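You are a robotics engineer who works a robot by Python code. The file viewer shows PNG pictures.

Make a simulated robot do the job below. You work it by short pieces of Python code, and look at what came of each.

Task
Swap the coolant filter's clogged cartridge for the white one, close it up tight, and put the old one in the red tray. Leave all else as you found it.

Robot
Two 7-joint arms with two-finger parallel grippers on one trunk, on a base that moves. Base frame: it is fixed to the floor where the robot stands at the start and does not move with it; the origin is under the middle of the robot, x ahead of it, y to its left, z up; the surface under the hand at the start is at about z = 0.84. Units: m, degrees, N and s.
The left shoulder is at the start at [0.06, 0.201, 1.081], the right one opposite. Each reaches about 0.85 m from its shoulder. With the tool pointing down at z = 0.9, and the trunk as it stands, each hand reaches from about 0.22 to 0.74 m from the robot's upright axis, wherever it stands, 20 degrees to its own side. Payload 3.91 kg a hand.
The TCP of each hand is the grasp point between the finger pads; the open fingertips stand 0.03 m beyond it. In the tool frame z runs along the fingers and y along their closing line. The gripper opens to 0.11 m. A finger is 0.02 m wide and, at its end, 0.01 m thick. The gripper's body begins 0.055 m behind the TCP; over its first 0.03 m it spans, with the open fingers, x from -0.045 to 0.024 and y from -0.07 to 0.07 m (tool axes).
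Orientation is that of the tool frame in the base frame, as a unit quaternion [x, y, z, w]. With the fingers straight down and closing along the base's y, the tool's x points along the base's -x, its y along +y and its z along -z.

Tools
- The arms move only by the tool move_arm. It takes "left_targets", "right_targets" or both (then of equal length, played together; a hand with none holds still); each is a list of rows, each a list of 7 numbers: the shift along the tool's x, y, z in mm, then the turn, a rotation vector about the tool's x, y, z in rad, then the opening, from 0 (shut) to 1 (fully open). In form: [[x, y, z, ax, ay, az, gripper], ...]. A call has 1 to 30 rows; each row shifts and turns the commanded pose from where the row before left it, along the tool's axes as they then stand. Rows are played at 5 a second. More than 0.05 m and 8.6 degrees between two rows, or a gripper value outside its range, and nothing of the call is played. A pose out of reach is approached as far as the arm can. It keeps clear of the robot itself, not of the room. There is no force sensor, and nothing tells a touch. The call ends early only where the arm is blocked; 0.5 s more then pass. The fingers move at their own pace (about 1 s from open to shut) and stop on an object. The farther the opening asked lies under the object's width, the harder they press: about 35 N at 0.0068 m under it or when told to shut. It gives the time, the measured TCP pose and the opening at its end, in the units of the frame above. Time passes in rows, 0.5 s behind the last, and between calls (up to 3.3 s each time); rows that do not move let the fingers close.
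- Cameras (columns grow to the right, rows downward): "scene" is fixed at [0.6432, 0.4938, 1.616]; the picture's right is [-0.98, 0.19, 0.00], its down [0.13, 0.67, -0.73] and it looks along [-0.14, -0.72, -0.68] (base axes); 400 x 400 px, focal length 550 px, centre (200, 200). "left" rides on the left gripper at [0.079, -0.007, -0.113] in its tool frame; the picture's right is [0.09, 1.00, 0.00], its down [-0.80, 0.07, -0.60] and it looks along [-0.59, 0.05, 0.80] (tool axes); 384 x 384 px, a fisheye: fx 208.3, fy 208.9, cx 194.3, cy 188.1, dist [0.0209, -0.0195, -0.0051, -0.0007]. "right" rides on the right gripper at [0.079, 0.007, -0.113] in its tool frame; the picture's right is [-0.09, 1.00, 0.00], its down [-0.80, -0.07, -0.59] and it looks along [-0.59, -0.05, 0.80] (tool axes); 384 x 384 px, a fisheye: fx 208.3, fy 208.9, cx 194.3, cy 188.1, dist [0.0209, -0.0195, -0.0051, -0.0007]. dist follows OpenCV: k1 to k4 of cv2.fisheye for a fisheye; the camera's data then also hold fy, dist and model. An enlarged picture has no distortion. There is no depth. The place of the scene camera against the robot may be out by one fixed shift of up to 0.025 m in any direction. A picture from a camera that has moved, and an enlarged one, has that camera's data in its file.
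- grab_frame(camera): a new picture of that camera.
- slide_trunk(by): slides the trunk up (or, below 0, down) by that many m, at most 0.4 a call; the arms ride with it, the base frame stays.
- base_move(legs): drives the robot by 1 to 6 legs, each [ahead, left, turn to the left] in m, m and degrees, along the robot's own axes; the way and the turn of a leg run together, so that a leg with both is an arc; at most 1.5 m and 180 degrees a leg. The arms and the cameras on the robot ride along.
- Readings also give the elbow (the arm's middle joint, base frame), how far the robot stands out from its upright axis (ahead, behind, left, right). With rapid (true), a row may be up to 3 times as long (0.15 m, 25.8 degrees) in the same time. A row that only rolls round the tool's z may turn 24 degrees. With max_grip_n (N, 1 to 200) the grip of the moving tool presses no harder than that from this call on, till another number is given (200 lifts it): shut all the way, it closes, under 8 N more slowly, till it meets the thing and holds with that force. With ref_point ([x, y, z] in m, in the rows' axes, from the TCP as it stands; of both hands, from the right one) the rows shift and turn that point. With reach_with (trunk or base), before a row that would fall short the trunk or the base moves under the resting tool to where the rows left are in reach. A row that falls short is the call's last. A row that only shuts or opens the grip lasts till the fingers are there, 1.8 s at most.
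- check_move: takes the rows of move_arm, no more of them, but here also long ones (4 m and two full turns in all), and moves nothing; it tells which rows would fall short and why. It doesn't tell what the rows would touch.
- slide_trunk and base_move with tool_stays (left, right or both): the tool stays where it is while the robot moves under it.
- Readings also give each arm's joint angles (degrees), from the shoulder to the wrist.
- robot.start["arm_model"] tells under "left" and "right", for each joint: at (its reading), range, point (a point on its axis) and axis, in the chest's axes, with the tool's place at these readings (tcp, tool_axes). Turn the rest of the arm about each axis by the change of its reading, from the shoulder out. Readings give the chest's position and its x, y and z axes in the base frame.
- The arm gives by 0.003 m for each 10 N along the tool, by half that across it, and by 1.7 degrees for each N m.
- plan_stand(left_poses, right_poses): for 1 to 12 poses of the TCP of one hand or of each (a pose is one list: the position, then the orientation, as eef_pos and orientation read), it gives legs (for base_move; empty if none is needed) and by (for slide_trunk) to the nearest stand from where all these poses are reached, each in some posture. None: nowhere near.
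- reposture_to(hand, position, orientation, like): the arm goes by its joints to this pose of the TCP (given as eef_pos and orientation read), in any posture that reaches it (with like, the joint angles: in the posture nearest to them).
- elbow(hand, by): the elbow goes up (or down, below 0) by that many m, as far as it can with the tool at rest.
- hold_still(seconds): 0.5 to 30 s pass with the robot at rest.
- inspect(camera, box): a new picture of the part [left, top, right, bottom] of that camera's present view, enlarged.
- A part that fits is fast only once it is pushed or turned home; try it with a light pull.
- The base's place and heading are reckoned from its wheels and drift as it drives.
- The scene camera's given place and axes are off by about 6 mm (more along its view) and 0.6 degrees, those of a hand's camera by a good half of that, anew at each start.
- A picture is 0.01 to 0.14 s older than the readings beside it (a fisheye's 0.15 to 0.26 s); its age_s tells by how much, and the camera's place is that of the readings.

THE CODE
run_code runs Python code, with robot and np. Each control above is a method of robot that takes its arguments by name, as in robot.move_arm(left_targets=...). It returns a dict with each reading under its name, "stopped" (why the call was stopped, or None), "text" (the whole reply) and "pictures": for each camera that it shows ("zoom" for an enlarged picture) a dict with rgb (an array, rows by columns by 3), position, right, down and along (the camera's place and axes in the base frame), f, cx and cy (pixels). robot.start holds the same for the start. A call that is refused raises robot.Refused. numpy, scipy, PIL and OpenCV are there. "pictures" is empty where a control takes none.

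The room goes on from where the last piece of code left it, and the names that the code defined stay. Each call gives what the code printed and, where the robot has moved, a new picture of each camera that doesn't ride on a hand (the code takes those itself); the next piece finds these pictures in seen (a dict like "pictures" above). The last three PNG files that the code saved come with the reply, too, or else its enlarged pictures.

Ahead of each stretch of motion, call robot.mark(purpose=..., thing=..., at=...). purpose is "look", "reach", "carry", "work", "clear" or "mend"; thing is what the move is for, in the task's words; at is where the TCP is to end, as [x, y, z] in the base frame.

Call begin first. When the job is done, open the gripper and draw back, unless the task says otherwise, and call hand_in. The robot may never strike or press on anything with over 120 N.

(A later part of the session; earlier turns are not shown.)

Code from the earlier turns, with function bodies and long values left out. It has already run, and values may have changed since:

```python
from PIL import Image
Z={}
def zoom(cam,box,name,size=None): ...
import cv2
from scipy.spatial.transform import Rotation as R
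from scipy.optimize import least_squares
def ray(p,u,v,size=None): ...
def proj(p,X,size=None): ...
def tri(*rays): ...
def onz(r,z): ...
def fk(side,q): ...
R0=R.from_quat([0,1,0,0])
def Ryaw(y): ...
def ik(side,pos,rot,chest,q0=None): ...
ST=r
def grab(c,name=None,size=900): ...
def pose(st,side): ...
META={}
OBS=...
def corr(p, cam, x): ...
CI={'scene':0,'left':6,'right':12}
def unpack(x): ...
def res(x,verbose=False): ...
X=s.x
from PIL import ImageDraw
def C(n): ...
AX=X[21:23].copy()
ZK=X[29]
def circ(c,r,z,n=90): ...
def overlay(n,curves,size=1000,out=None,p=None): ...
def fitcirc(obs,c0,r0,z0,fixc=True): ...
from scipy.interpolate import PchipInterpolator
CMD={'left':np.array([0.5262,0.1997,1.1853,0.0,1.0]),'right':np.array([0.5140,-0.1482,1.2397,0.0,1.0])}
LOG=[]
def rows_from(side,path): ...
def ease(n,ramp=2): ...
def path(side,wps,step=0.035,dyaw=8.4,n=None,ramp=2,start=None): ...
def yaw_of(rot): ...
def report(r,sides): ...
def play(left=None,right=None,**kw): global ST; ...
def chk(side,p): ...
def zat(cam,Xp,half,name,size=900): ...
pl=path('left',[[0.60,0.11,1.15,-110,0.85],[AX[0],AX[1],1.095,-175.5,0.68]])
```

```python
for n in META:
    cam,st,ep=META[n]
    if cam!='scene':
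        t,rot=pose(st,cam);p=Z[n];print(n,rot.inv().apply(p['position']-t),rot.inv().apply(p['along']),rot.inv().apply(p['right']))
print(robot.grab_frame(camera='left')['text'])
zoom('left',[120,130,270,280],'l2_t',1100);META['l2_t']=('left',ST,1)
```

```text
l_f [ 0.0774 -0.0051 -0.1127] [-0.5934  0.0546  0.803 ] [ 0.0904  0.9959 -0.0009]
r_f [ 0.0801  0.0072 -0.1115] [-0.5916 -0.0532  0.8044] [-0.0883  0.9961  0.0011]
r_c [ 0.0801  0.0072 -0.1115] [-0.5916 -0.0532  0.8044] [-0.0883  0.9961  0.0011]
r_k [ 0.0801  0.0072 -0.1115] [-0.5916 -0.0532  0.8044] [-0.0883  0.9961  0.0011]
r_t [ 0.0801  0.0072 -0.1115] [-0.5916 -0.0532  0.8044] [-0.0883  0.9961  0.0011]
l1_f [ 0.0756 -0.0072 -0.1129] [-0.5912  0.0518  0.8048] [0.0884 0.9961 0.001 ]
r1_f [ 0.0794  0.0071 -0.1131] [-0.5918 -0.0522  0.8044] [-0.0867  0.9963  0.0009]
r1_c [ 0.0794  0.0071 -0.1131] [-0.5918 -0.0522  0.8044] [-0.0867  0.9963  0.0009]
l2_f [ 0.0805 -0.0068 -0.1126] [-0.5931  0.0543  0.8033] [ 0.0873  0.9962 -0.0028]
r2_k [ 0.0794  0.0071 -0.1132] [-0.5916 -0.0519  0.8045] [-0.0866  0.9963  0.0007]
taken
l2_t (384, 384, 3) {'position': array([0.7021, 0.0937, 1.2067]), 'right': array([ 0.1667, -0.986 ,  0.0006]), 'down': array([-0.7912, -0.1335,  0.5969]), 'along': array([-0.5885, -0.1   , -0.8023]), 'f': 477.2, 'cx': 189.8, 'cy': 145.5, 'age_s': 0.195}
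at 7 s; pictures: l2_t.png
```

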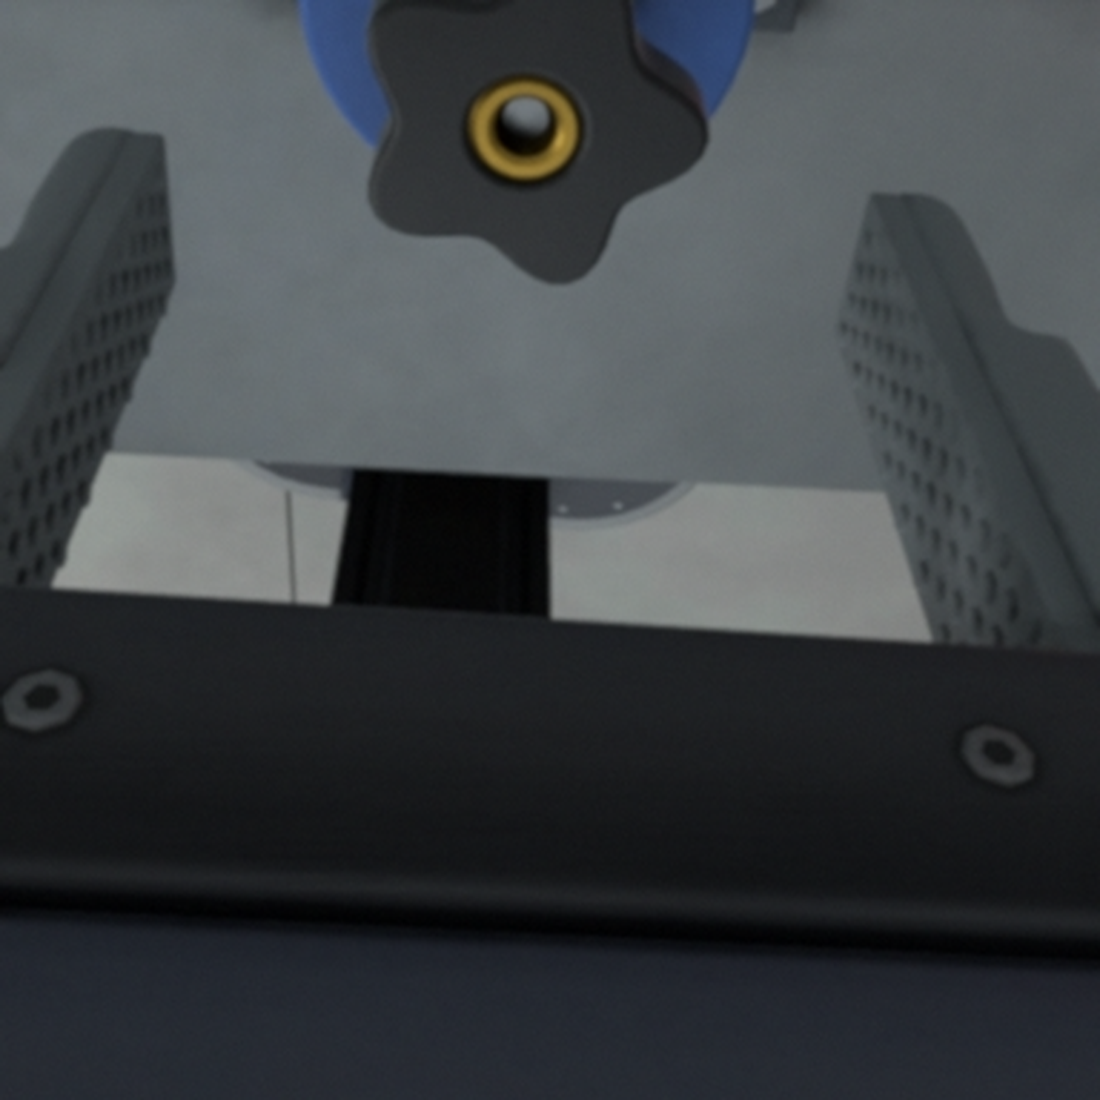

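```python
MOUNT={}
for s_,sg in (('left',-1),('right',1)):
    al=np.array([-0.592,-sg*0.0528,0.8042]);ri=np.array([-sg*0.0885,0.9961,0.0002]);dw=np.cross(al,ri)
    A=np.array([ri,dw,al]).T;U,_,Vt=np.linalg.svd(A);MOUNT[s_]=(np.array([0.079,sg*0.007,-0.113]),U@Vt)
# tool poses (commanded) by view
TP={'L0':('left',[0.5262,0.1997,1.1853,0],0),'R0':('right',[0.5140,-0.1482,1.2397,0],0),'L1':('left',[0.5262,0.1997,1.1853,0],1),'R1':('right',[0.5140,-0.1482,1.2397,0],1),'L2':('left',list(CMD['left'][:4]),1)}
VIEW={'l_f':'L0','r_f':'R0','r_c':'R0','r_k':'R0','r_t':'R0','l1_f':'L1','r1_f':'R1','r1_c':'R1','l2_f':'L2','l2_t':'L2','r2_k':'R1'}
OBS=[o for o in OBS if o[1] not in ('c1','c2','c3','c4')]
OBS+=[('l2_f','knob',508,655,1000),('l2_f','b3',864,37,1000),('l2_f','b1',209,447,1000),('r2_k','knob',384,519,1000),('r2_k','b1',295,54,1000)]
# fingertip pad corners: view, tool pose, (sx,sy), width, u,v,size
FT=[('l2_t','L2',(1,-1),0.0749,162,135,1100),('l2_t','L2',(-1,-1),0.0749,175,278,1100),('l2_t','L2',(1,1),0.0749,872,194,1100),('l2_t','L2',(-1,1),0.0749,839,325,1100),
('l1_f','L1',(1,-1),0.1098,372,626,1000),('r1_f','R1',(1,1),0.11,131,671,1000),('r1_f','R1',(-1,1),0.11,106,858,1000),('r_c','R0',(1,-1),0.11,135,675,900),
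('r2_k','L2',(-1,-1),0.0749,690,510,1000),('r2_k','L2',(1,-1),0.0749,660,593,1000)]
KN=[('s1_lf','L1',[0,0.064,0.03],425,852,1000,12),('s1_rf','R1',[0,0.064,0.03],497,919,1000,10),('s1_rf','R1',[0,-0.055,0.03],245,252,1000,10),('s2_k','L2',[0,-0.0465,0.03],584,730,1000,10)]
PAR={'scene':np.zeros(6),'left':np.zeros(6),'right':np.zeros(6),'ep0':np.array([0.111,0.04,0]),'roff':np.zeros(3),'flt':np.array([0.623,0.079,0.1,0.8537,0.042,0.062]),'fing':np.array([0.009,0.0005,0.03]),'knob':np.array([0.623,0.079,1.038]),'cart':np.array([0.511,-0.322,0.9265])}
def tool(k,P_):
    side,c,ep=TP[k];d=P_.get('d'+k,np.zeros(6))
    t=np.array(c[:3])+d[:3]+(P_['roff'] if side=='right' else 0);rot=R.from_rotvec(d[3:])*Ryaw(c[3])
    if ep==0:
        Rz=R.from_euler('z',P_['ep0'][2]);t=Rz.apply(t-np.r_[P_['ep0'][:2],0]);rot=Rz*rot
    return t,rot
def camof(n,P_=None,tp=None):
    P_=P_ or PAR;cam=META[n][0];p=Z[n]
    if cam=='scene': return corr(p,cam,P_['scene'])
    t,rot=tp or tool(VIEW[n],P_);m,A=MOUNT[cam];A2=rot.as_matrix()@A
    q=dict(p);q['position']=t+rot.apply(m);q['right'],q['down'],q['along']=A2.T
    return corr(q,cam,P_[cam])
def wpt(k,P_):
    if k[0]=='b' and len(k)==2:
        cx,cy,yaw,zb,a,b=P_['flt'];i,j={'1':(-1,1),'2':(-1,-1),'3':(1,-1),'4':(1,1)}[k[1]]
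        return np.array([cx,cy,0])+R.from_euler('z',yaw).apply([i*a,j*b,zb])
    return P_[k]
def BA(verbose=True):
    for k in TP: PAR.setdefault('d'+k,np.zeros(6))
    keys=list(PAR);sz=[len(PAR[k]) for k in keys];off=np.r_[0,np.cumsum(sz)]
    un=lambda x:{k:x[off[i]:off[i+1]] for i,k in enumerate(keys)}
    def f(x,vb=False):
        P_=un(x);out=[];cams={}
        def add(n,Xp,u,v,s_,sg,lab):
            if n not in cams: cams[n]=camof(n,P_)
            o,d=ray(cams[n],u,v,s_);e=np.cross(Xp-o,d)
            if vb: print(n,lab,round(np.linalg.norm(e)*1000,2),end=' | ')
            out.extend(e/sg)
        for n,k,u,v,s_ in OBS: add(n,wpt(k,P_),u,v,s_,0.0003,k)
        for n,k,(sx,sy),w,u,v,s_ in FT:
            t,rot=tool(k,P_);a,dy,zt=P_['fing'];add(n,t+rot.apply([sx*a,sy*(w/2+dy),zt]),u,v,s_,0.0003,'ft')
        for n,k,pt,u,v,s_,sg in KN:
            t,rot=tool(k,P_);add(n,t+rot.apply(pt),u,v,s_,sg*1e-4,'kn')
        out+=list(P_['scene']/np.r_[[0.014]*3,[0.007]*3])
        for c in ('left','right'): out+=list(P_[c]/np.r_[[0.0025]*3,[0.005]*3])
        out+=list((P_['ep0']-[0.111,0.04,0])/0.004)+list(P_['roff']/0.001)+list((P_['fing']-[0.009,0.0005,0.0295])/[0.001,0.0007,0.0006])
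        for k in ('knob','stud','studb'):
            if k in P_: out+=list((P_[k][:2]-P_['flt'][:2])/0.0003)
        for k in TP: out+=list(P_['d'+k]/np.r_[[0.0004]*3,[0.0015]*3])
        return np.array(out)
    s=least_squares(f,np.concatenate([PAR[k] for k in keys]),x_scale=0.001)
    PAR.update(un(s.x));sd=un(np.sqrt(np.diag(np.linalg.pinv(s.jac.T@s.jac))))
    if verbose:
        f(s.x,True);print()
        for k in keys: print(k,PAR[k],sd[k])
BA()
C=camof
ZK=PAR['knob'][2]
for uv in [(730,660),(555,845),(335,765),(325,520),(600,450)]:
    d=onz(ray(C('l2_f'),*uv,1000),ZK-0.001)[:2]-PAR['knob'][:2];print(np.hypot(*d).round(4),np.degrees(np.arctan2(d[1],d[0])).round(1))
```

```text
l_f b1 0.38 | l_f b2 0.15 | l_f b4 0.33 | r_f b1 0.26 | r_k knob 0.35 | r_c cart 0.12 | s_k knob 0.04 | s_c cart 0.1 | s1_f knob 0.11 | s1_f b3 0.09 | r1_f b1 0.21 | r1_f b2 0.17 | r1_f b3 0.31 | r1_f knob 0.1 | l1_f b1 0.16 | l1_f b2 0.17 | l1_f b4 0.08 | r1_c cart 0.21 | l2_f knob 0.26 | l2_f b3 0.16 | l2_f b1 0.22 | r2_k knob 0.07 | r2_k b1 0.2 | l2_t ft 0.86 | l2_t ft 0.68 | l2_t ft 0.31 | l2_t ft 0.64 | l1_f ft 1.3 | r1_f ft 0.1 | r1_f ft 0.69 | r_c ft 0.5 | r2_k ft 0.31 | r2_k ft 0.24 | s1_lf kn 0.5 | s1_rf kn 0.71 | s1_rf kn 0.84 | s2_k kn 0.94 | 
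scene [-0.0131 -0.0024 -0.0016  0.0024  0.0039 -0.0042] [0.0015 0.0016 0.0026 0.002  0.0021 0.0022]
left [ 0.0016  0.      0.001  -0.0021  0.0078  0.0009] [0.0003 0.0004 0.001  0.0017 0.0018 0.0019]
right [ 0.0039 -0.0006 -0.0011  0.006  -0.0008  0.003 ] [0.0005 0.0005 0.0009 0.002  0.0023 0.0018]
ep0 [ 0.1113  0.0408 -0.0024] [0.0008 0.0012 0.0018]
roff [ 0.0012 -0.0013 -0.0014] [0.0007 0.0008 0.0008]
flt [0.6237 0.0783 0.1023 0.8517 0.0419 0.0621] [0.0004 0.0004 0.0024 0.0012 0.0002 0.0002]
fing [0.0094 0.0024 0.0294] [0.0001 0.0003 0.0005]
knob [0.6235 0.0786 1.0372] [0.0004 0.0004 0.0007]
cart [ 0.5106 -0.3223  0.9254] [0.001  0.0016 0.0018]
dL0 [ 0.      0.0002  0.0001  0.0006 -0.0007  0.0011] [0.0004 0.0004 0.0004 0.0014 0.0013 0.0014]
dR0 [-0.     -0.0002  0.0001  0.0009  0.0007 -0.0013] [0.0004 0.0004 0.0004 0.0012 0.0013 0.0013]
dL1 [-0.     -0.0001  0.0001 -0.0005  0.0003 -0.0001] [0.0004 0.0004 0.0004 0.0013 0.0013 0.0014]
dR1 [ 0.0002 -0.     -0.0003 -0.0005 -0.0004 -0.0002] [0.0004 0.0004 0.0003 0.0012 0.0013 0.0013]
dL2 [-0.0002  0.0001  0.0001 -0.0005 -0.0003 -0.0002] [0.0004 0.0004 0.0004 0.0014 0.0014 0.0014]
0.0243 -83.0
0.0253 -158.6
0.0246 134.5
0.0243 62.3
0.0239 -13.1
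at 7 s; pictures: none, as the robot has not moved
```

```python
AX=np.array([0.6236,0.0785])
def kp(yaw,z,g,off=0.0012):
    d=Ryaw(yaw).apply([0,off,0]);return np.array([AX[0]+d[0],AX[1]+d[1],z,yaw,g])
ZG=1.047
robot.mark(purpose='reach',thing='knob of the coolant filter',at=list(kp(-174,ZG,0)[:3]))
pl=path('left',[kp(-174,ZG,0.6)],step=0.018,ramp=1)
pl+=[kp(-174,ZG,0.6),kp(-174,ZG,0)]
play(left=pl)
zat('left',[AX[0],AX[1],1.035],50,'l3_k',1000)
zat('right',[AX[0],AX[1],1.03],28,'r3_k',1000)
```

```text
left cmd [   0.6237    0.0773    1.047  -174.        0.    ] err mm [-0.8  2.3 -0.5] rot err [0.22 0.24 0.19] w 0.0439 q [-10.6, 43.8, 24.8, 76.5, -35.2, 77.1, -130.8]
t 10.0 stopped None chest [0.1123, 0.0395, 1.0807]
at 10 s; pictures: scene, l3_k.png, r3_k.png
```

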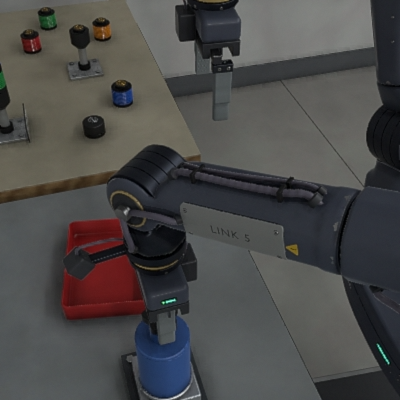

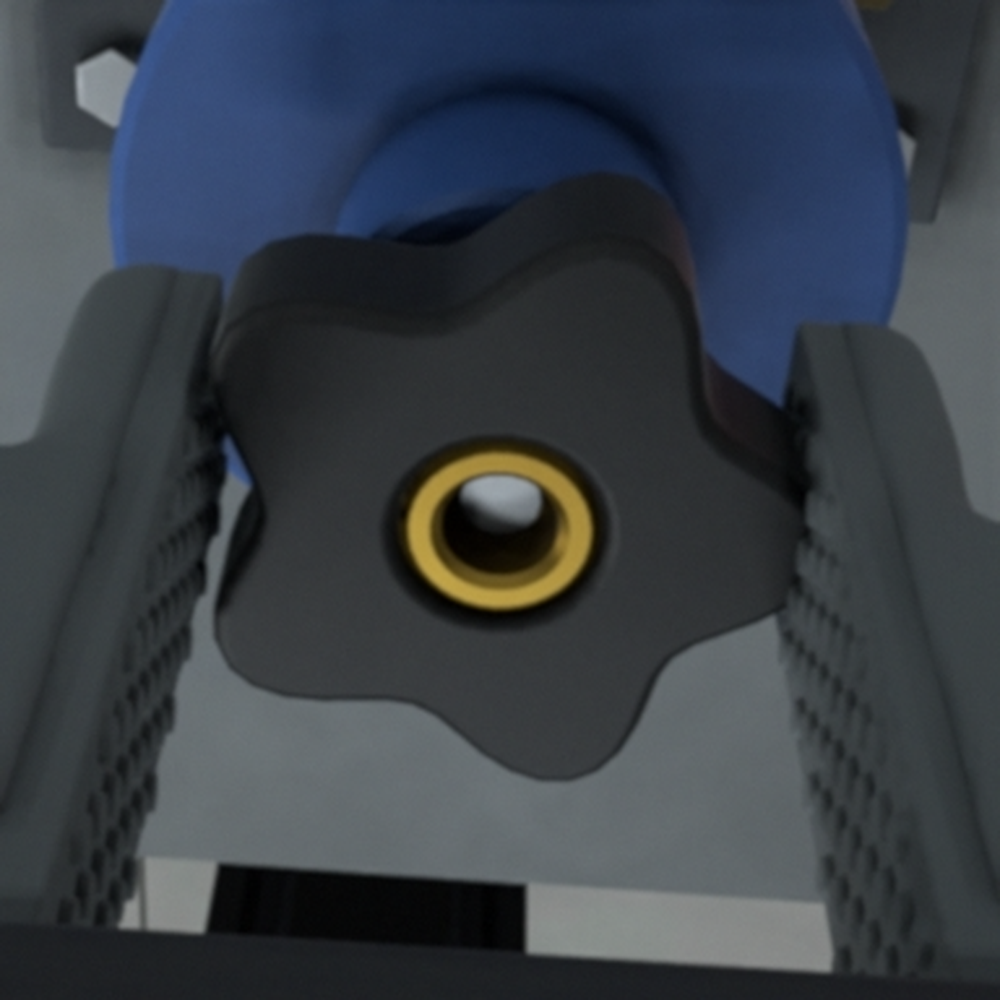

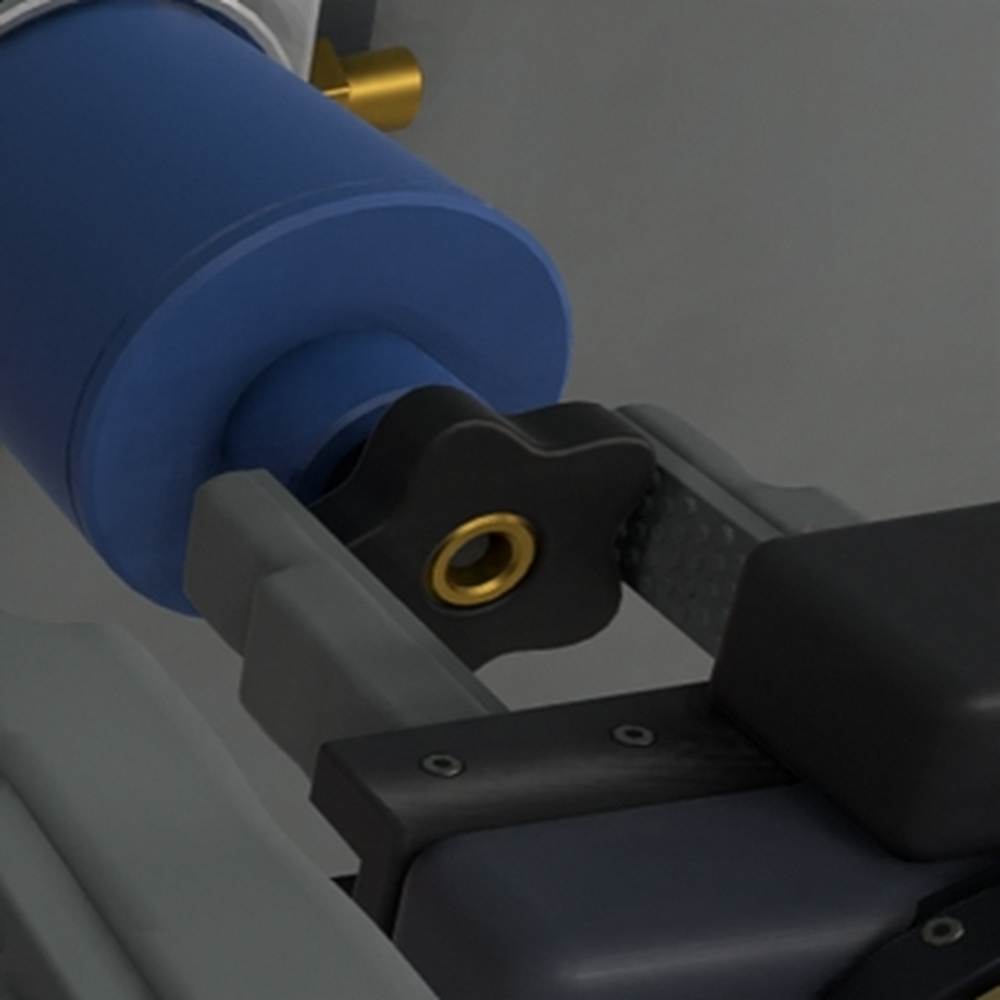

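```python
def camtool(n):  # camera in its own tool frame
    return camof(n,tp=(np.zeros(3),R.identity()))
def intool(n,u,v,s_,z): return onz(ray(camtool(n),u,v,s_),z)
print(intool('l3_k',499,529,1000,0.0098),intool('l3_k',499,529,1000,0.009))
print('via right cam',onz(ray(camof('r3_k',tp=tool('R1',PAR)),482,559,1000),1.0372))
VIEW['r3_k']='R1'
print([intool('l3_k',u,v,1000,0.0294) for u,v in [(221,277),(800,325)]])
test=[kp(-174+24*i,ZG+0.0001*i,0) for i in range(1,13)]
try: chk('left',test)
except Exception as e: print(e)
```

```text
[ 0.0004 -0.0006  0.0098] [ 0.0009 -0.0006  0.009 ]
via right cam [0.6238 0.078  1.0372]
[array([ 0.0091, -0.0232,  0.0294]), array([0.009 , 0.0224, 0.0294])]
every row is in reach
at 10 s; pictures: scene
```

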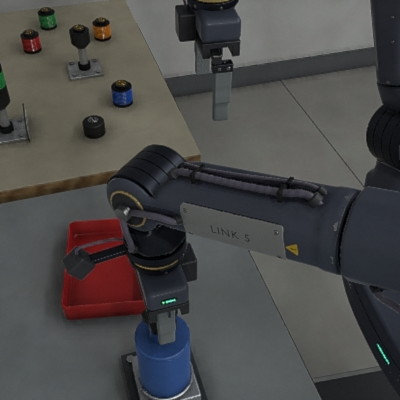

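```python
AX=np.array([0.6236,0.0783])
def kp(yaw,z,g,off=0.0): 
    d=Ryaw(yaw).apply([0,off,0]);return np.array([AX[0]+d[0],AX[1]+d[1],z,yaw,g])
robot.mark(purpose='work',thing='knob of the coolant filter (unscrew)',at=[AX[0],AX[1],ZG+0.001])
ys=np.cumsum([4,8,12,18]+[22]*10+[16,10])-174
print(ys[-1])
pl=[kp(y,ZG+0.0015*(y+174)/360,0) for y in ys]
try:
    play(left=pl)
except robot.Refused as e:
    print('refused',e)
    pl=[kp(y,ZG,0) for y in ys];play(left=pl)
zat('left',[AX[0],AX[1],1.035],50,'l4_k',1000)
zat('right',[AX[0],AX[1],1.03],28,'r4_k',1000)
zat('scene',[AX[0],AX[1],1.03],34,'s4_k',1000)
```

```text
114
left cmd [  0.6236   0.0783   1.0482 114.       0.    ] err mm [-0.7  0.5  0.7] rot err [ 0.1  -0.06 -0.08] w 0.0439 q [-47.1, 46.5, -37.7, 76.8, 7.6, 69.8, 128.5]
t 13.6 stopped None chest [0.1119, 0.039, 1.0807]
at 14 s; pictures: scene, l4_k.png, r4_k.png, s4_k.png
```

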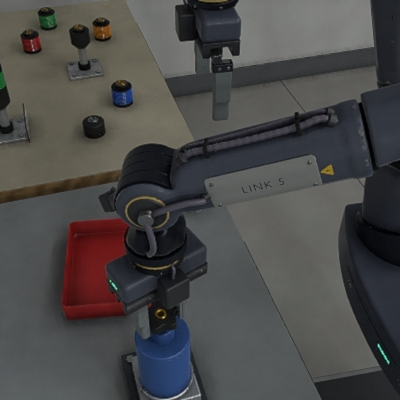

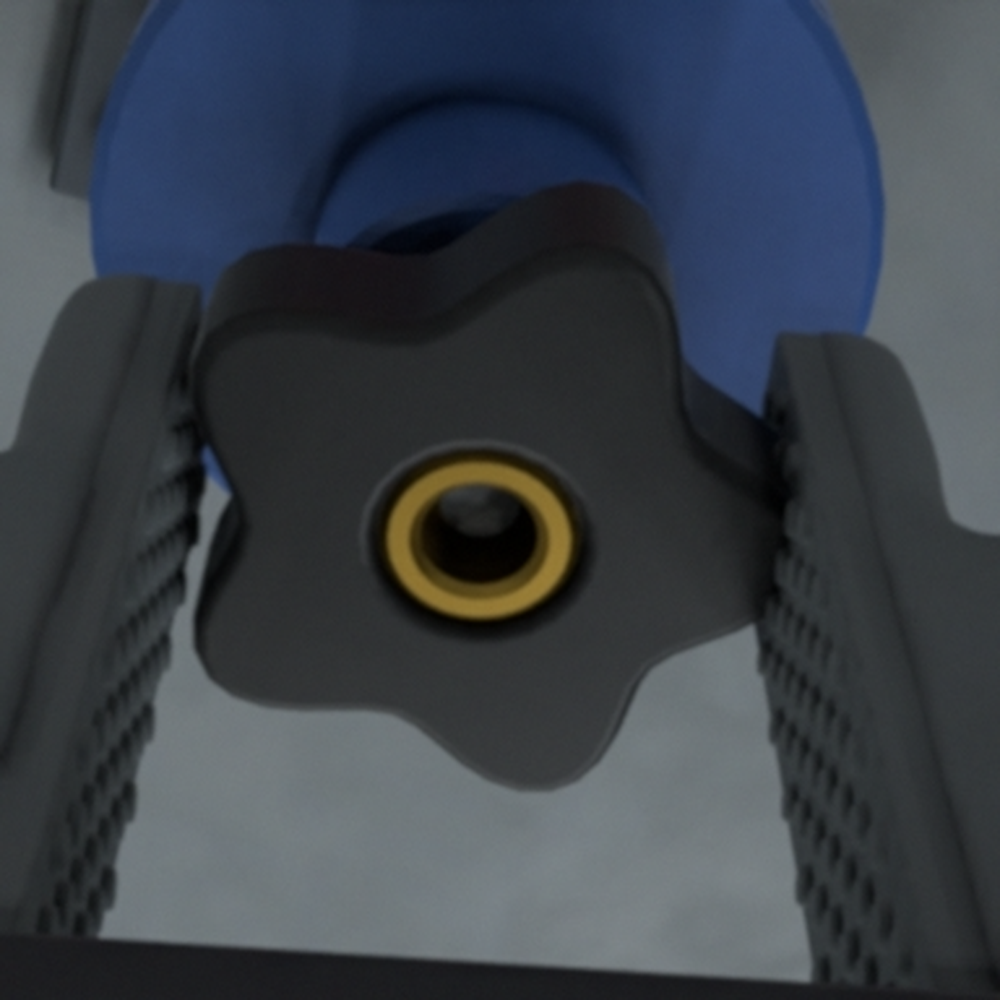

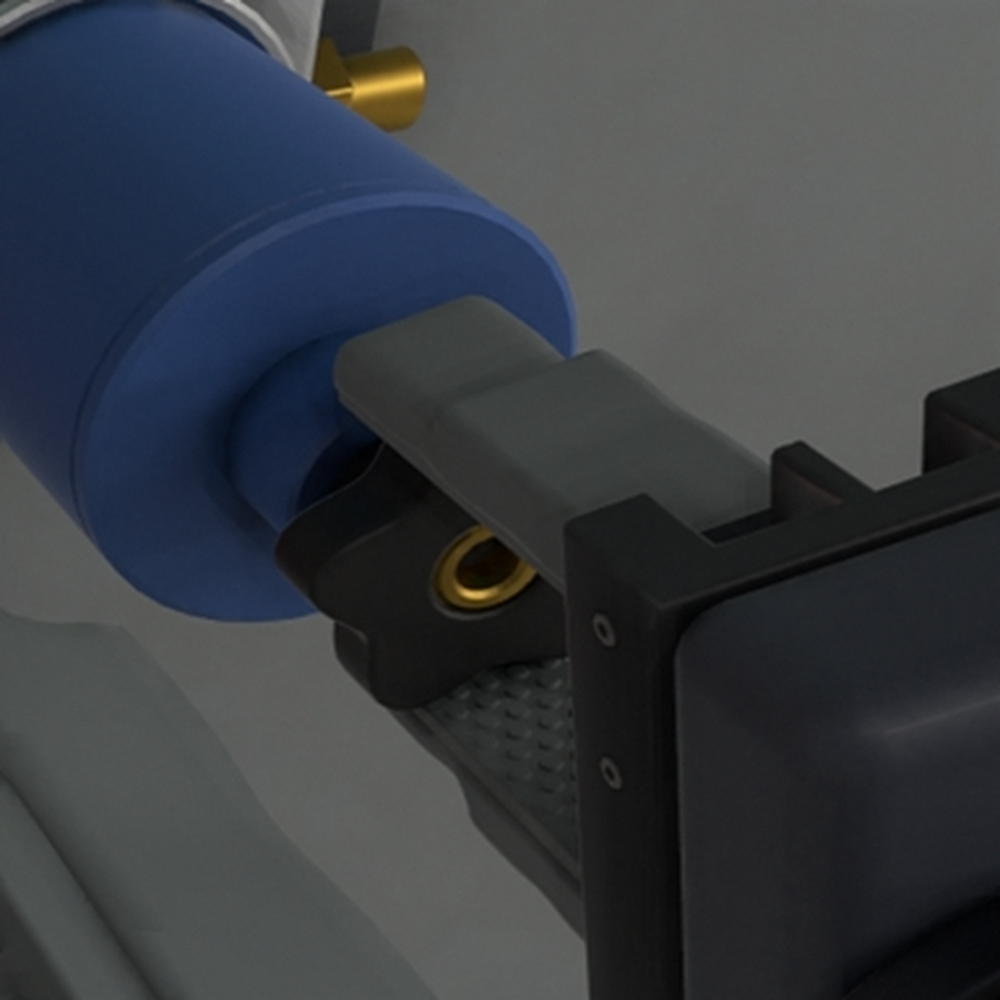

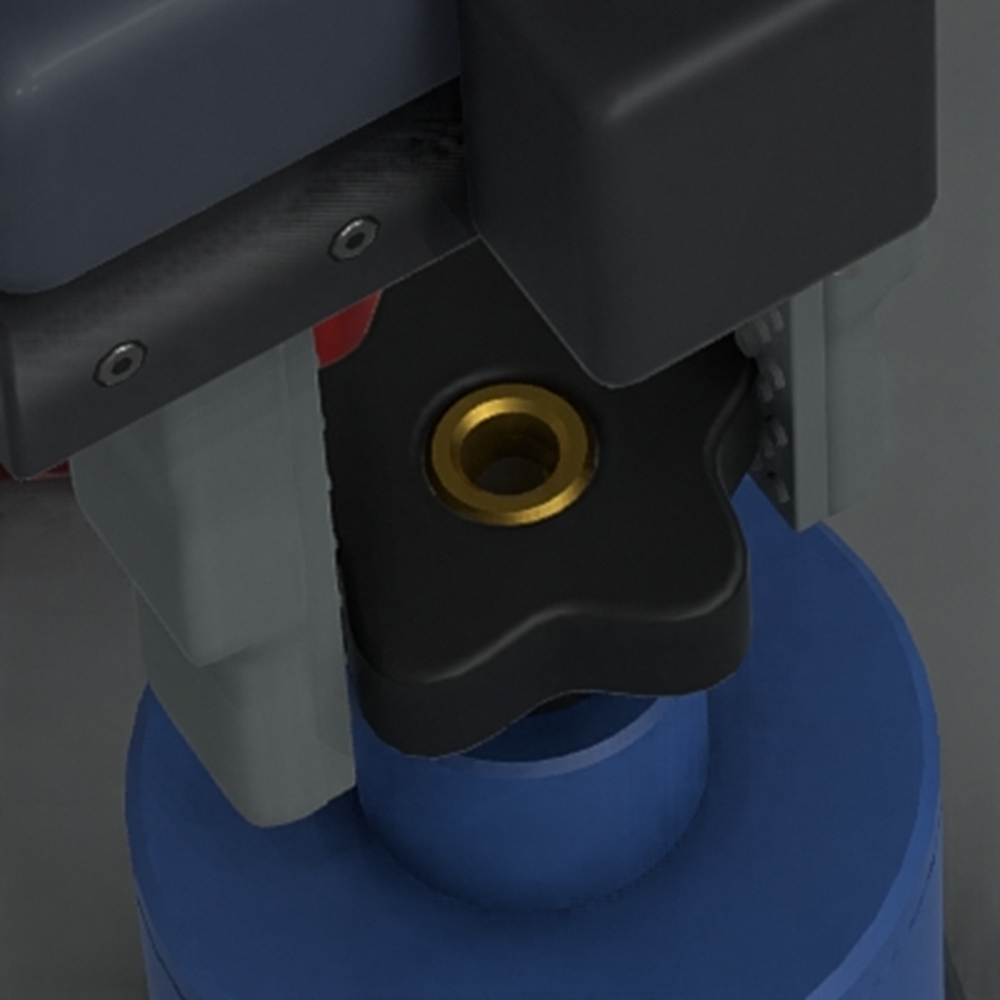

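```python
def z_on_axis(n,u,v,s_,ax=None):
    ax=PAR['knob'][:2] if ax is None else ax
    o,d=ray(camof(n),u,v,s_);t=-(o[:2]-ax)@d[:2]/(d[:2]@d[:2]);Pp=o+t*d;return Pp[2].round(5),np.linalg.norm(Pp[:2]-ax).round(5)
print(z_on_axis('s_k',434,368,900),z_on_axis('s4_k',510,452,1000))
VIEW['r4_k']='R1'
print(z_on_axis('r3_k',482,559,1000),z_on_axis('r4_k',488,565,1000))
# stud end
print(z_on_axis('s_k',434,399,900),z_on_axis('s4_k',510,490,1000))
print(intool('l4_k',480,540,1000,0.0098))
chk('left',[kp(114-22*i,1.049,0.6) for i in range(1,16)])
```

```text
(np.float64(1.03719), np.float64(4e-05)) (np.float64(1.03816), np.float64(0.00023))
(np.float64(1.03693), np.float64(0.00059)) (np.float64(1.03865), np.float64(0.00065))
(np.float64(1.03245), np.float64(0.00025)) (np.float64(1.03262), np.float64(0.00047))
[ 0.0003 -0.0004  0.0098]
every row is in reach
at 14 s; pictures: scene
```

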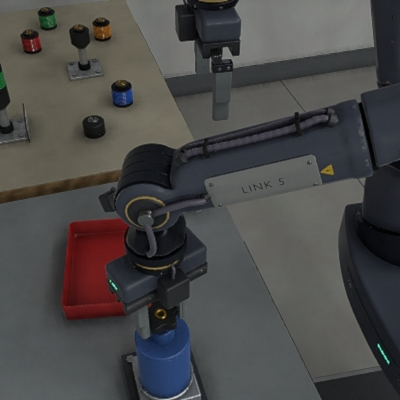

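```python
PITCH=0.0015;TURN=288.0
def prof(total,vmax=23.0,head=(8,16),tail=(16,8)):
    mid=abs(total)-sum(head)-sum(tail);n=int(np.ceil(mid/vmax))
    return np.sign(total)*np.cumsum(list(head)+[mid/n]*n+list(tail))
def regrip(to,z,g=0.58):
    c=CMD['left'];y0=c[3];z0=c[2]
    o=c.copy();o[4]=g
    ys=y0+prof(to-y0)
    pl=[o]+[kp(y,z0+(z-z0)*(y-y0)/(to-y0),g) for y in ys]+[kp(to,z,0)]
    return play(left=pl)
def stroke(total,extra=0.0,**kw):
    global TURN
    c=CMD['left'];y0=c[3];z0=c[2];ds=prof(total,**kw)
    pl=[kp(y0+d,z0+PITCH*d/360+extra*max(0,(d/total-0.5)*2),0) for d in ds]
    r=play(left=pl);TURN+=total;return r
robot.mark(purpose='work',thing='knob of the coolant filter (unscrew)',at=[AX[0],AX[1],ZG+0.005])
regrip(-210,ZG+PITCH*TURN/360)
stroke(360,extra=0.0025)
zat('left',[AX[0],AX[1],1.035],50,'l5_k',1000)
zat('right',[AX[0],AX[1],1.03],28,'r5_k',1000);VIEW['r5_k']='R1'
zat('scene',[AX[0],AX[1],1.03],34,'s5_k',1000)
```

```text
left cmd [   0.6236    0.0783    1.0482 -210.        0.    ] err mm [-0.7  0.5  0.3] rot err [ 0.11 -0.03 -0.02] w 0.0439 q [-6.0, 45.5, 32.9, 76.5, -40.6, 79.3, -163.9]
t 19.2 stopped None chest [0.1123, 0.0392, 1.0807]
left cmd [  0.6236   0.0783   1.0522 150.       0.    ] err mm [ 0.   0.7 -2.9] rot err [ 0.11 -0.03  0.34] w 0.0439 q [-51.5, 49.3, -46.3, 76.7, 14.6, 70.9, 160.3]
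t 23.4 stopped None chest [0.1133, 0.0391, 1.0793]
at 23 s; pictures: scene, l5_k.png, r5_k.png, s5_k.png
```

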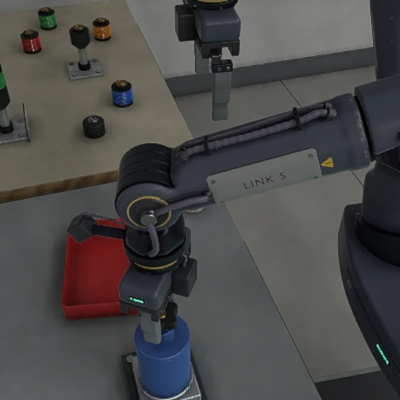

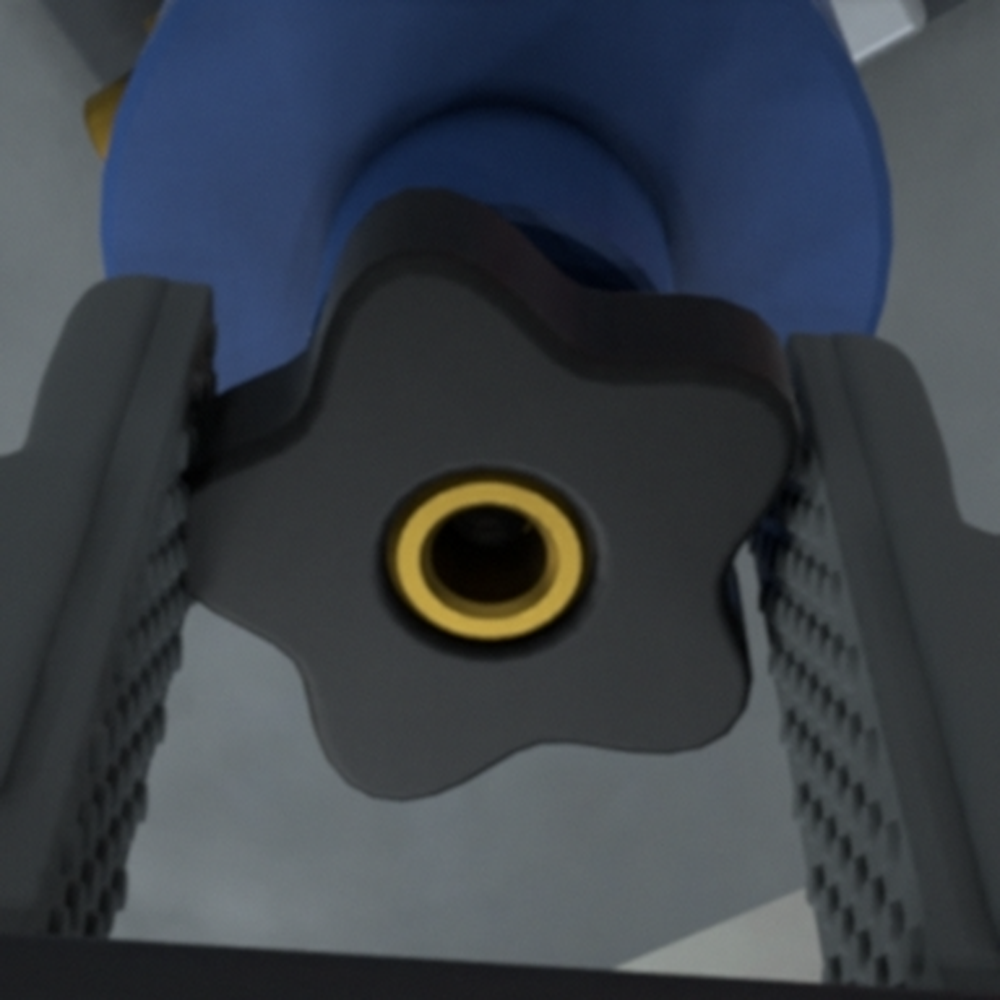

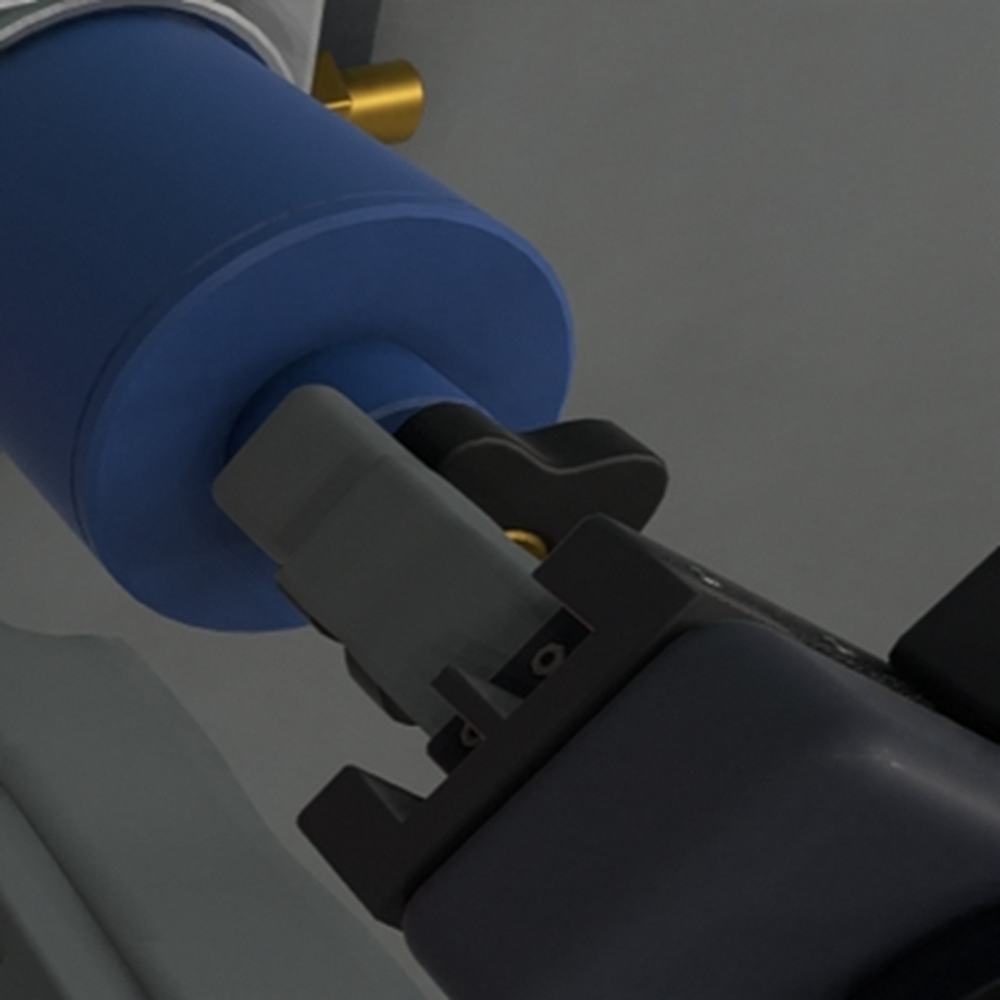

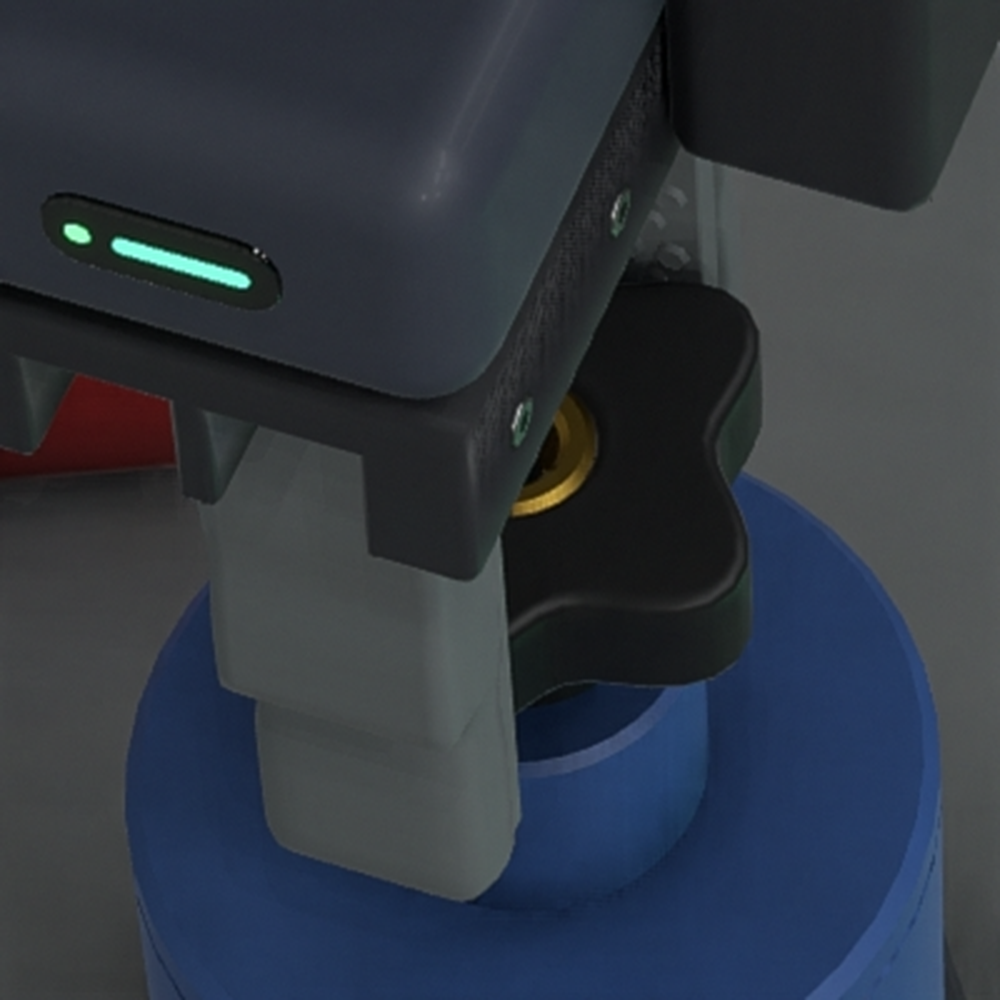

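```python
def regrip(to,z,g=0.58):
    c=CMD['left'];y0=c[3]
    ys=y0+prof(to-y0)
    pl=[kp(y0,z,0)] if abs(c[2]-z)>0.001 else []
    pl+=[kp(y0,z,g)]+[kp(y,z,g) for y in ys]+[kp(to,z,0)]
    return play(left=pl)
PITCH=0.0014
robot.mark(purpose='work',thing='knob of the coolant filter (unscrew)',at=[AX[0],AX[1],ZG+0.0065])
regrip(-210,ZG+PITCH*TURN/360)
stroke(360,extra=0.0025)
zat('left',[AX[0],AX[1],1.035],50,'l6_k',1000)
zat('right',[AX[0],AX[1],1.03],28,'r6_k',1000);VIEW['r6_k']='R1'
zat('scene',[AX[0],AX[1],1.03],34,'s6_k',1000)
```

```text
left cmd [   0.6236    0.0783    1.0495 -210.        0.    ] err mm [-0.1  0.8  0.2] rot err [ 0.2   0.3  -0.13] w 0.0439 q [-6.1, 45.5, 32.9, 76.1, -40.3, 79.8, -164.1]
t 29.3 stopped None chest [0.1126, 0.0402, 1.0808]
left cmd [  0.6236   0.0783   1.0534 150.       0.    ] err mm [-0.6 -0.7 -3.5] rot err [0.14 0.08 0.2 ] w 0.0439 q [-51.3, 49.4, -46.2, 76.4, 14.6, 71.3, 160.0]
t 33.3 stopped None chest [0.1118, 0.04, 1.0812]
at 33 s; pictures: scene, l6_k.png, r6_k.png, s6_k.png
```

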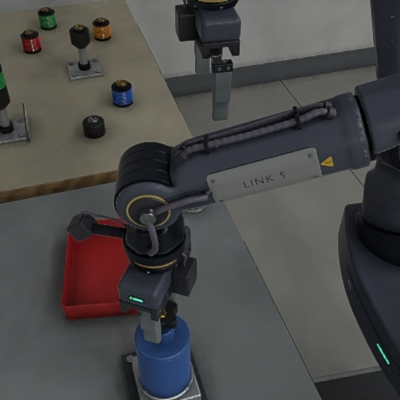

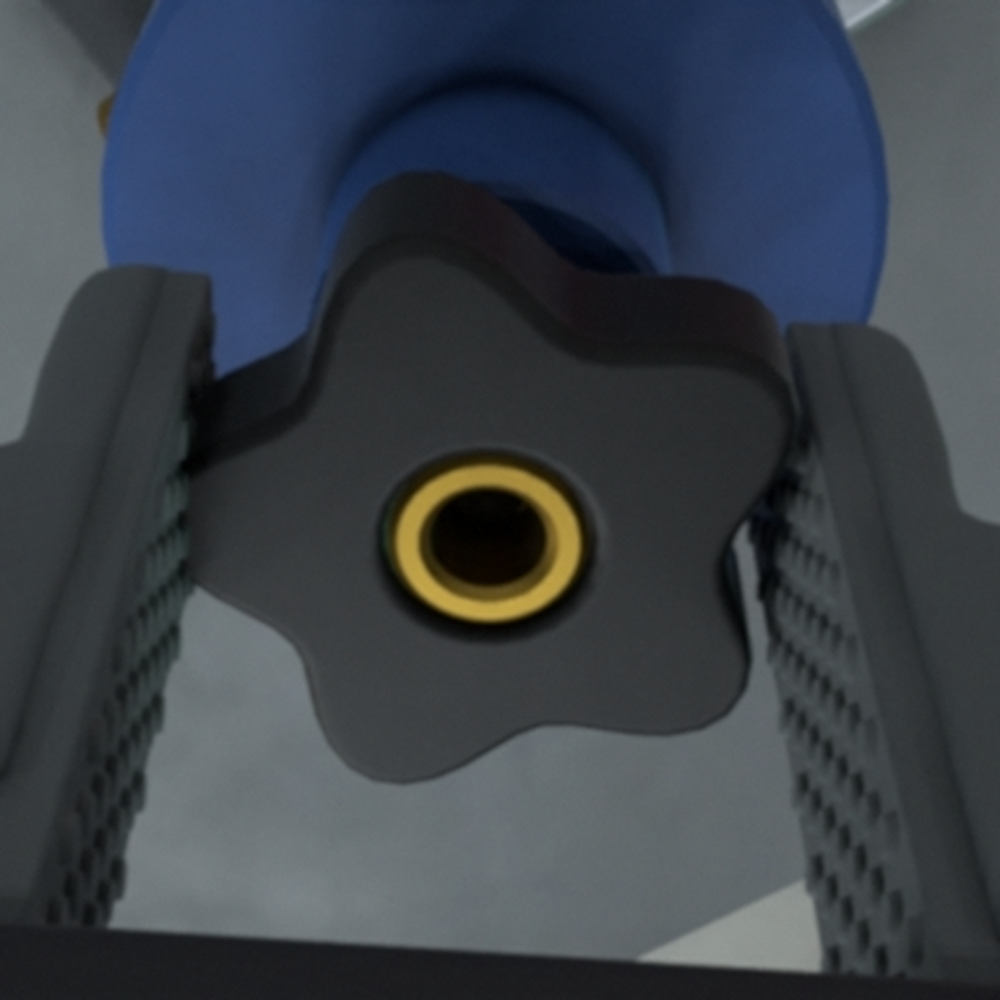

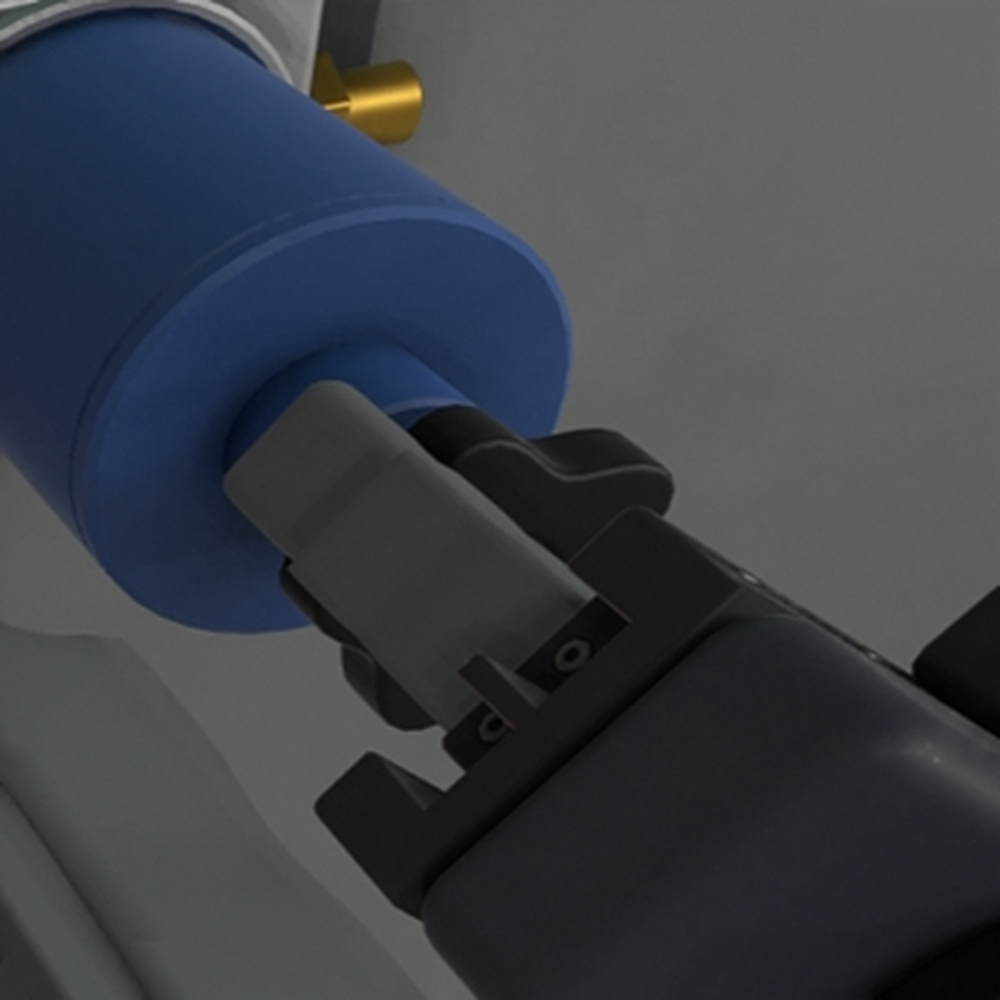

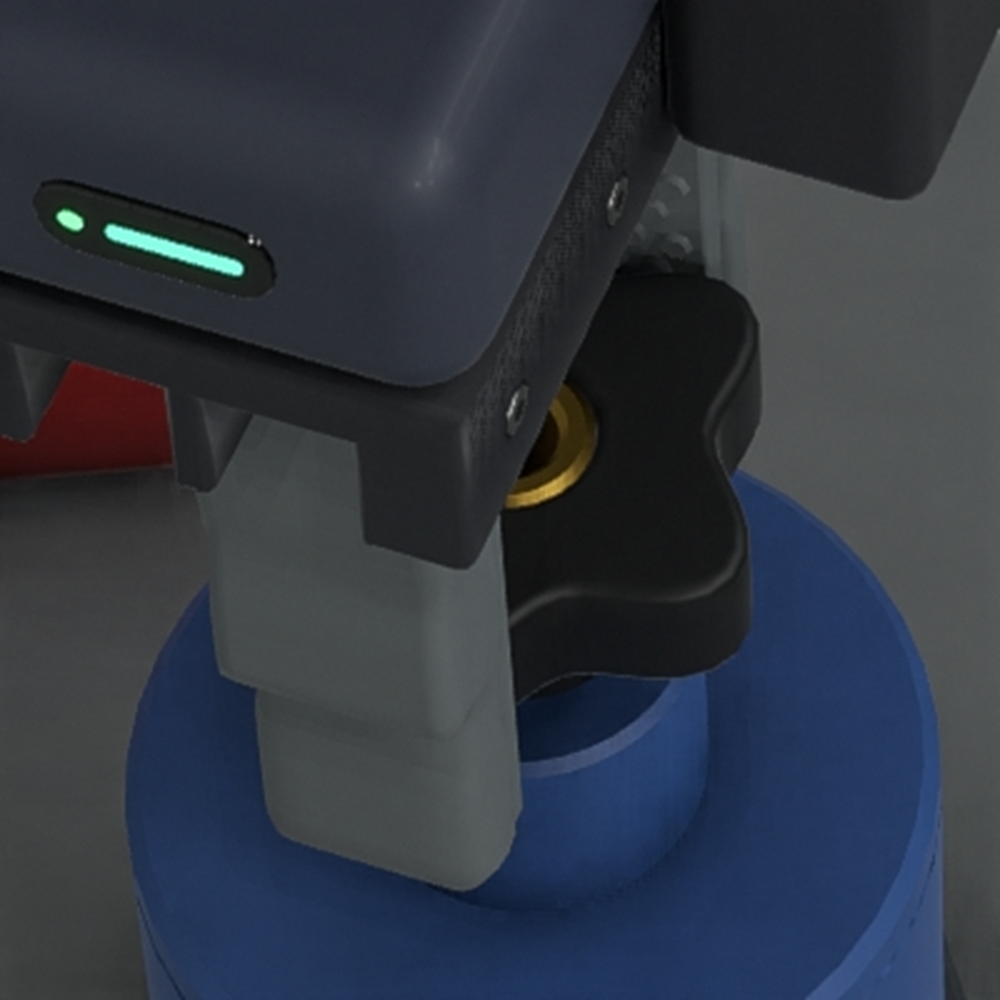

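```python
PITCH=0.00125
def knobshift(n,ref='s6_k'):
    a=cv2.cvtColor(np.array(Image.fromarray(Z[ref]['rgb']).resize((1000,1000),Image.LANCZOS)),cv2.COLOR_RGB2GRAY)
    b=cv2.cvtColor(np.array(Image.fromarray(Z[n]['rgb']).resize((1000,1000),Image.LANCZOS)),cv2.COLOR_RGB2GRAY)
    T=a[400:640,540:735];m=cv2.matchTemplate(b[300:740,500:775],T,cv2.TM_CCOEFF_NORMED);_,v,_,l=cv2.minMaxLoc(m)
    return l[0]-40,l[1]-100,round(v,2)
print(knobshift('s5_k'))
prev=0
for i in range(7,9):
    robot.mark(purpose='work',thing='knob of the coolant filter (unscrew)',at=[AX[0],AX[1],ZG+PITCH*(TURN+360)/360+0.0025])
    regrip(-210,ZG+PITCH*TURN/360)
    r=stroke(360,extra=0.0025)
    zat('left',[AX[0],AX[1],1.035],50,f'l{i}_k',1000)
    zat('scene',[AX[0],AX[1],1.03],34,f's{i}_k',1000)
    sh=knobshift(f's{i}_k');print(TURN,sh)
    if r['stopped'] or r['left_eef_pos'][2]-CMD['left'][2]>-0.0015 or abs(sh[1]-prev+8)>4: break
    prev=sh[1]
```

```text
(1, 8, 0.98)
left cmd [   0.6236    0.0783    1.0505 -210.        0.    ] err mm [-0.2 -0.9 -0.1] rot err [0.14 0.08 0.09] w 0.0439 q [-6.1, 45.3, 32.9, 76.2, -40.3, 79.7, -163.9]
t 39.2 stopped None chest [0.112, 0.0402, 1.0813]
left cmd [  0.6236   0.0783   1.0542 150.       0.    ] err mm [-0.1  0.2 -2.3] rot err [-0.08  0.14  0.34] w 0.0439 q [-50.8, 48.8, -45.0, 76.2, 13.5, 71.4, 160.9]
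t 43.2 stopped None chest [0.1122, 0.04, 1.0812]
1368.0 (0, -9, 0.98)
left cmd [   0.6236    0.0783    1.0517 -210.        0.    ] err mm [-0.4  0.4  0.2] rot err [ 0.08 -0.14  0.34] w 0.0439 q [-5.8, 45.2, 33.6, 76.4, -40.8, 79.8, -163.4]
t 49.1 stopped None chest [0.112, 0.0401, 1.0813]
left cmd [  0.6236   0.0783   1.0555 150.       0.    ] err mm [-0.6  0.   0.2] rot err [-0.03 -0.11  0.09] w 0.0439 q [-50.5, 48.1, -44.3, 76.1, 12.7, 71.7, 161.2]
t 53.7 stopped None chest [0.1117, 0.0397, 1.0813]
1728.0 (6, -35, 0.99)
at 54 s; pictures: scene, s7_k.png, l8_k.png, s8_k.png
```

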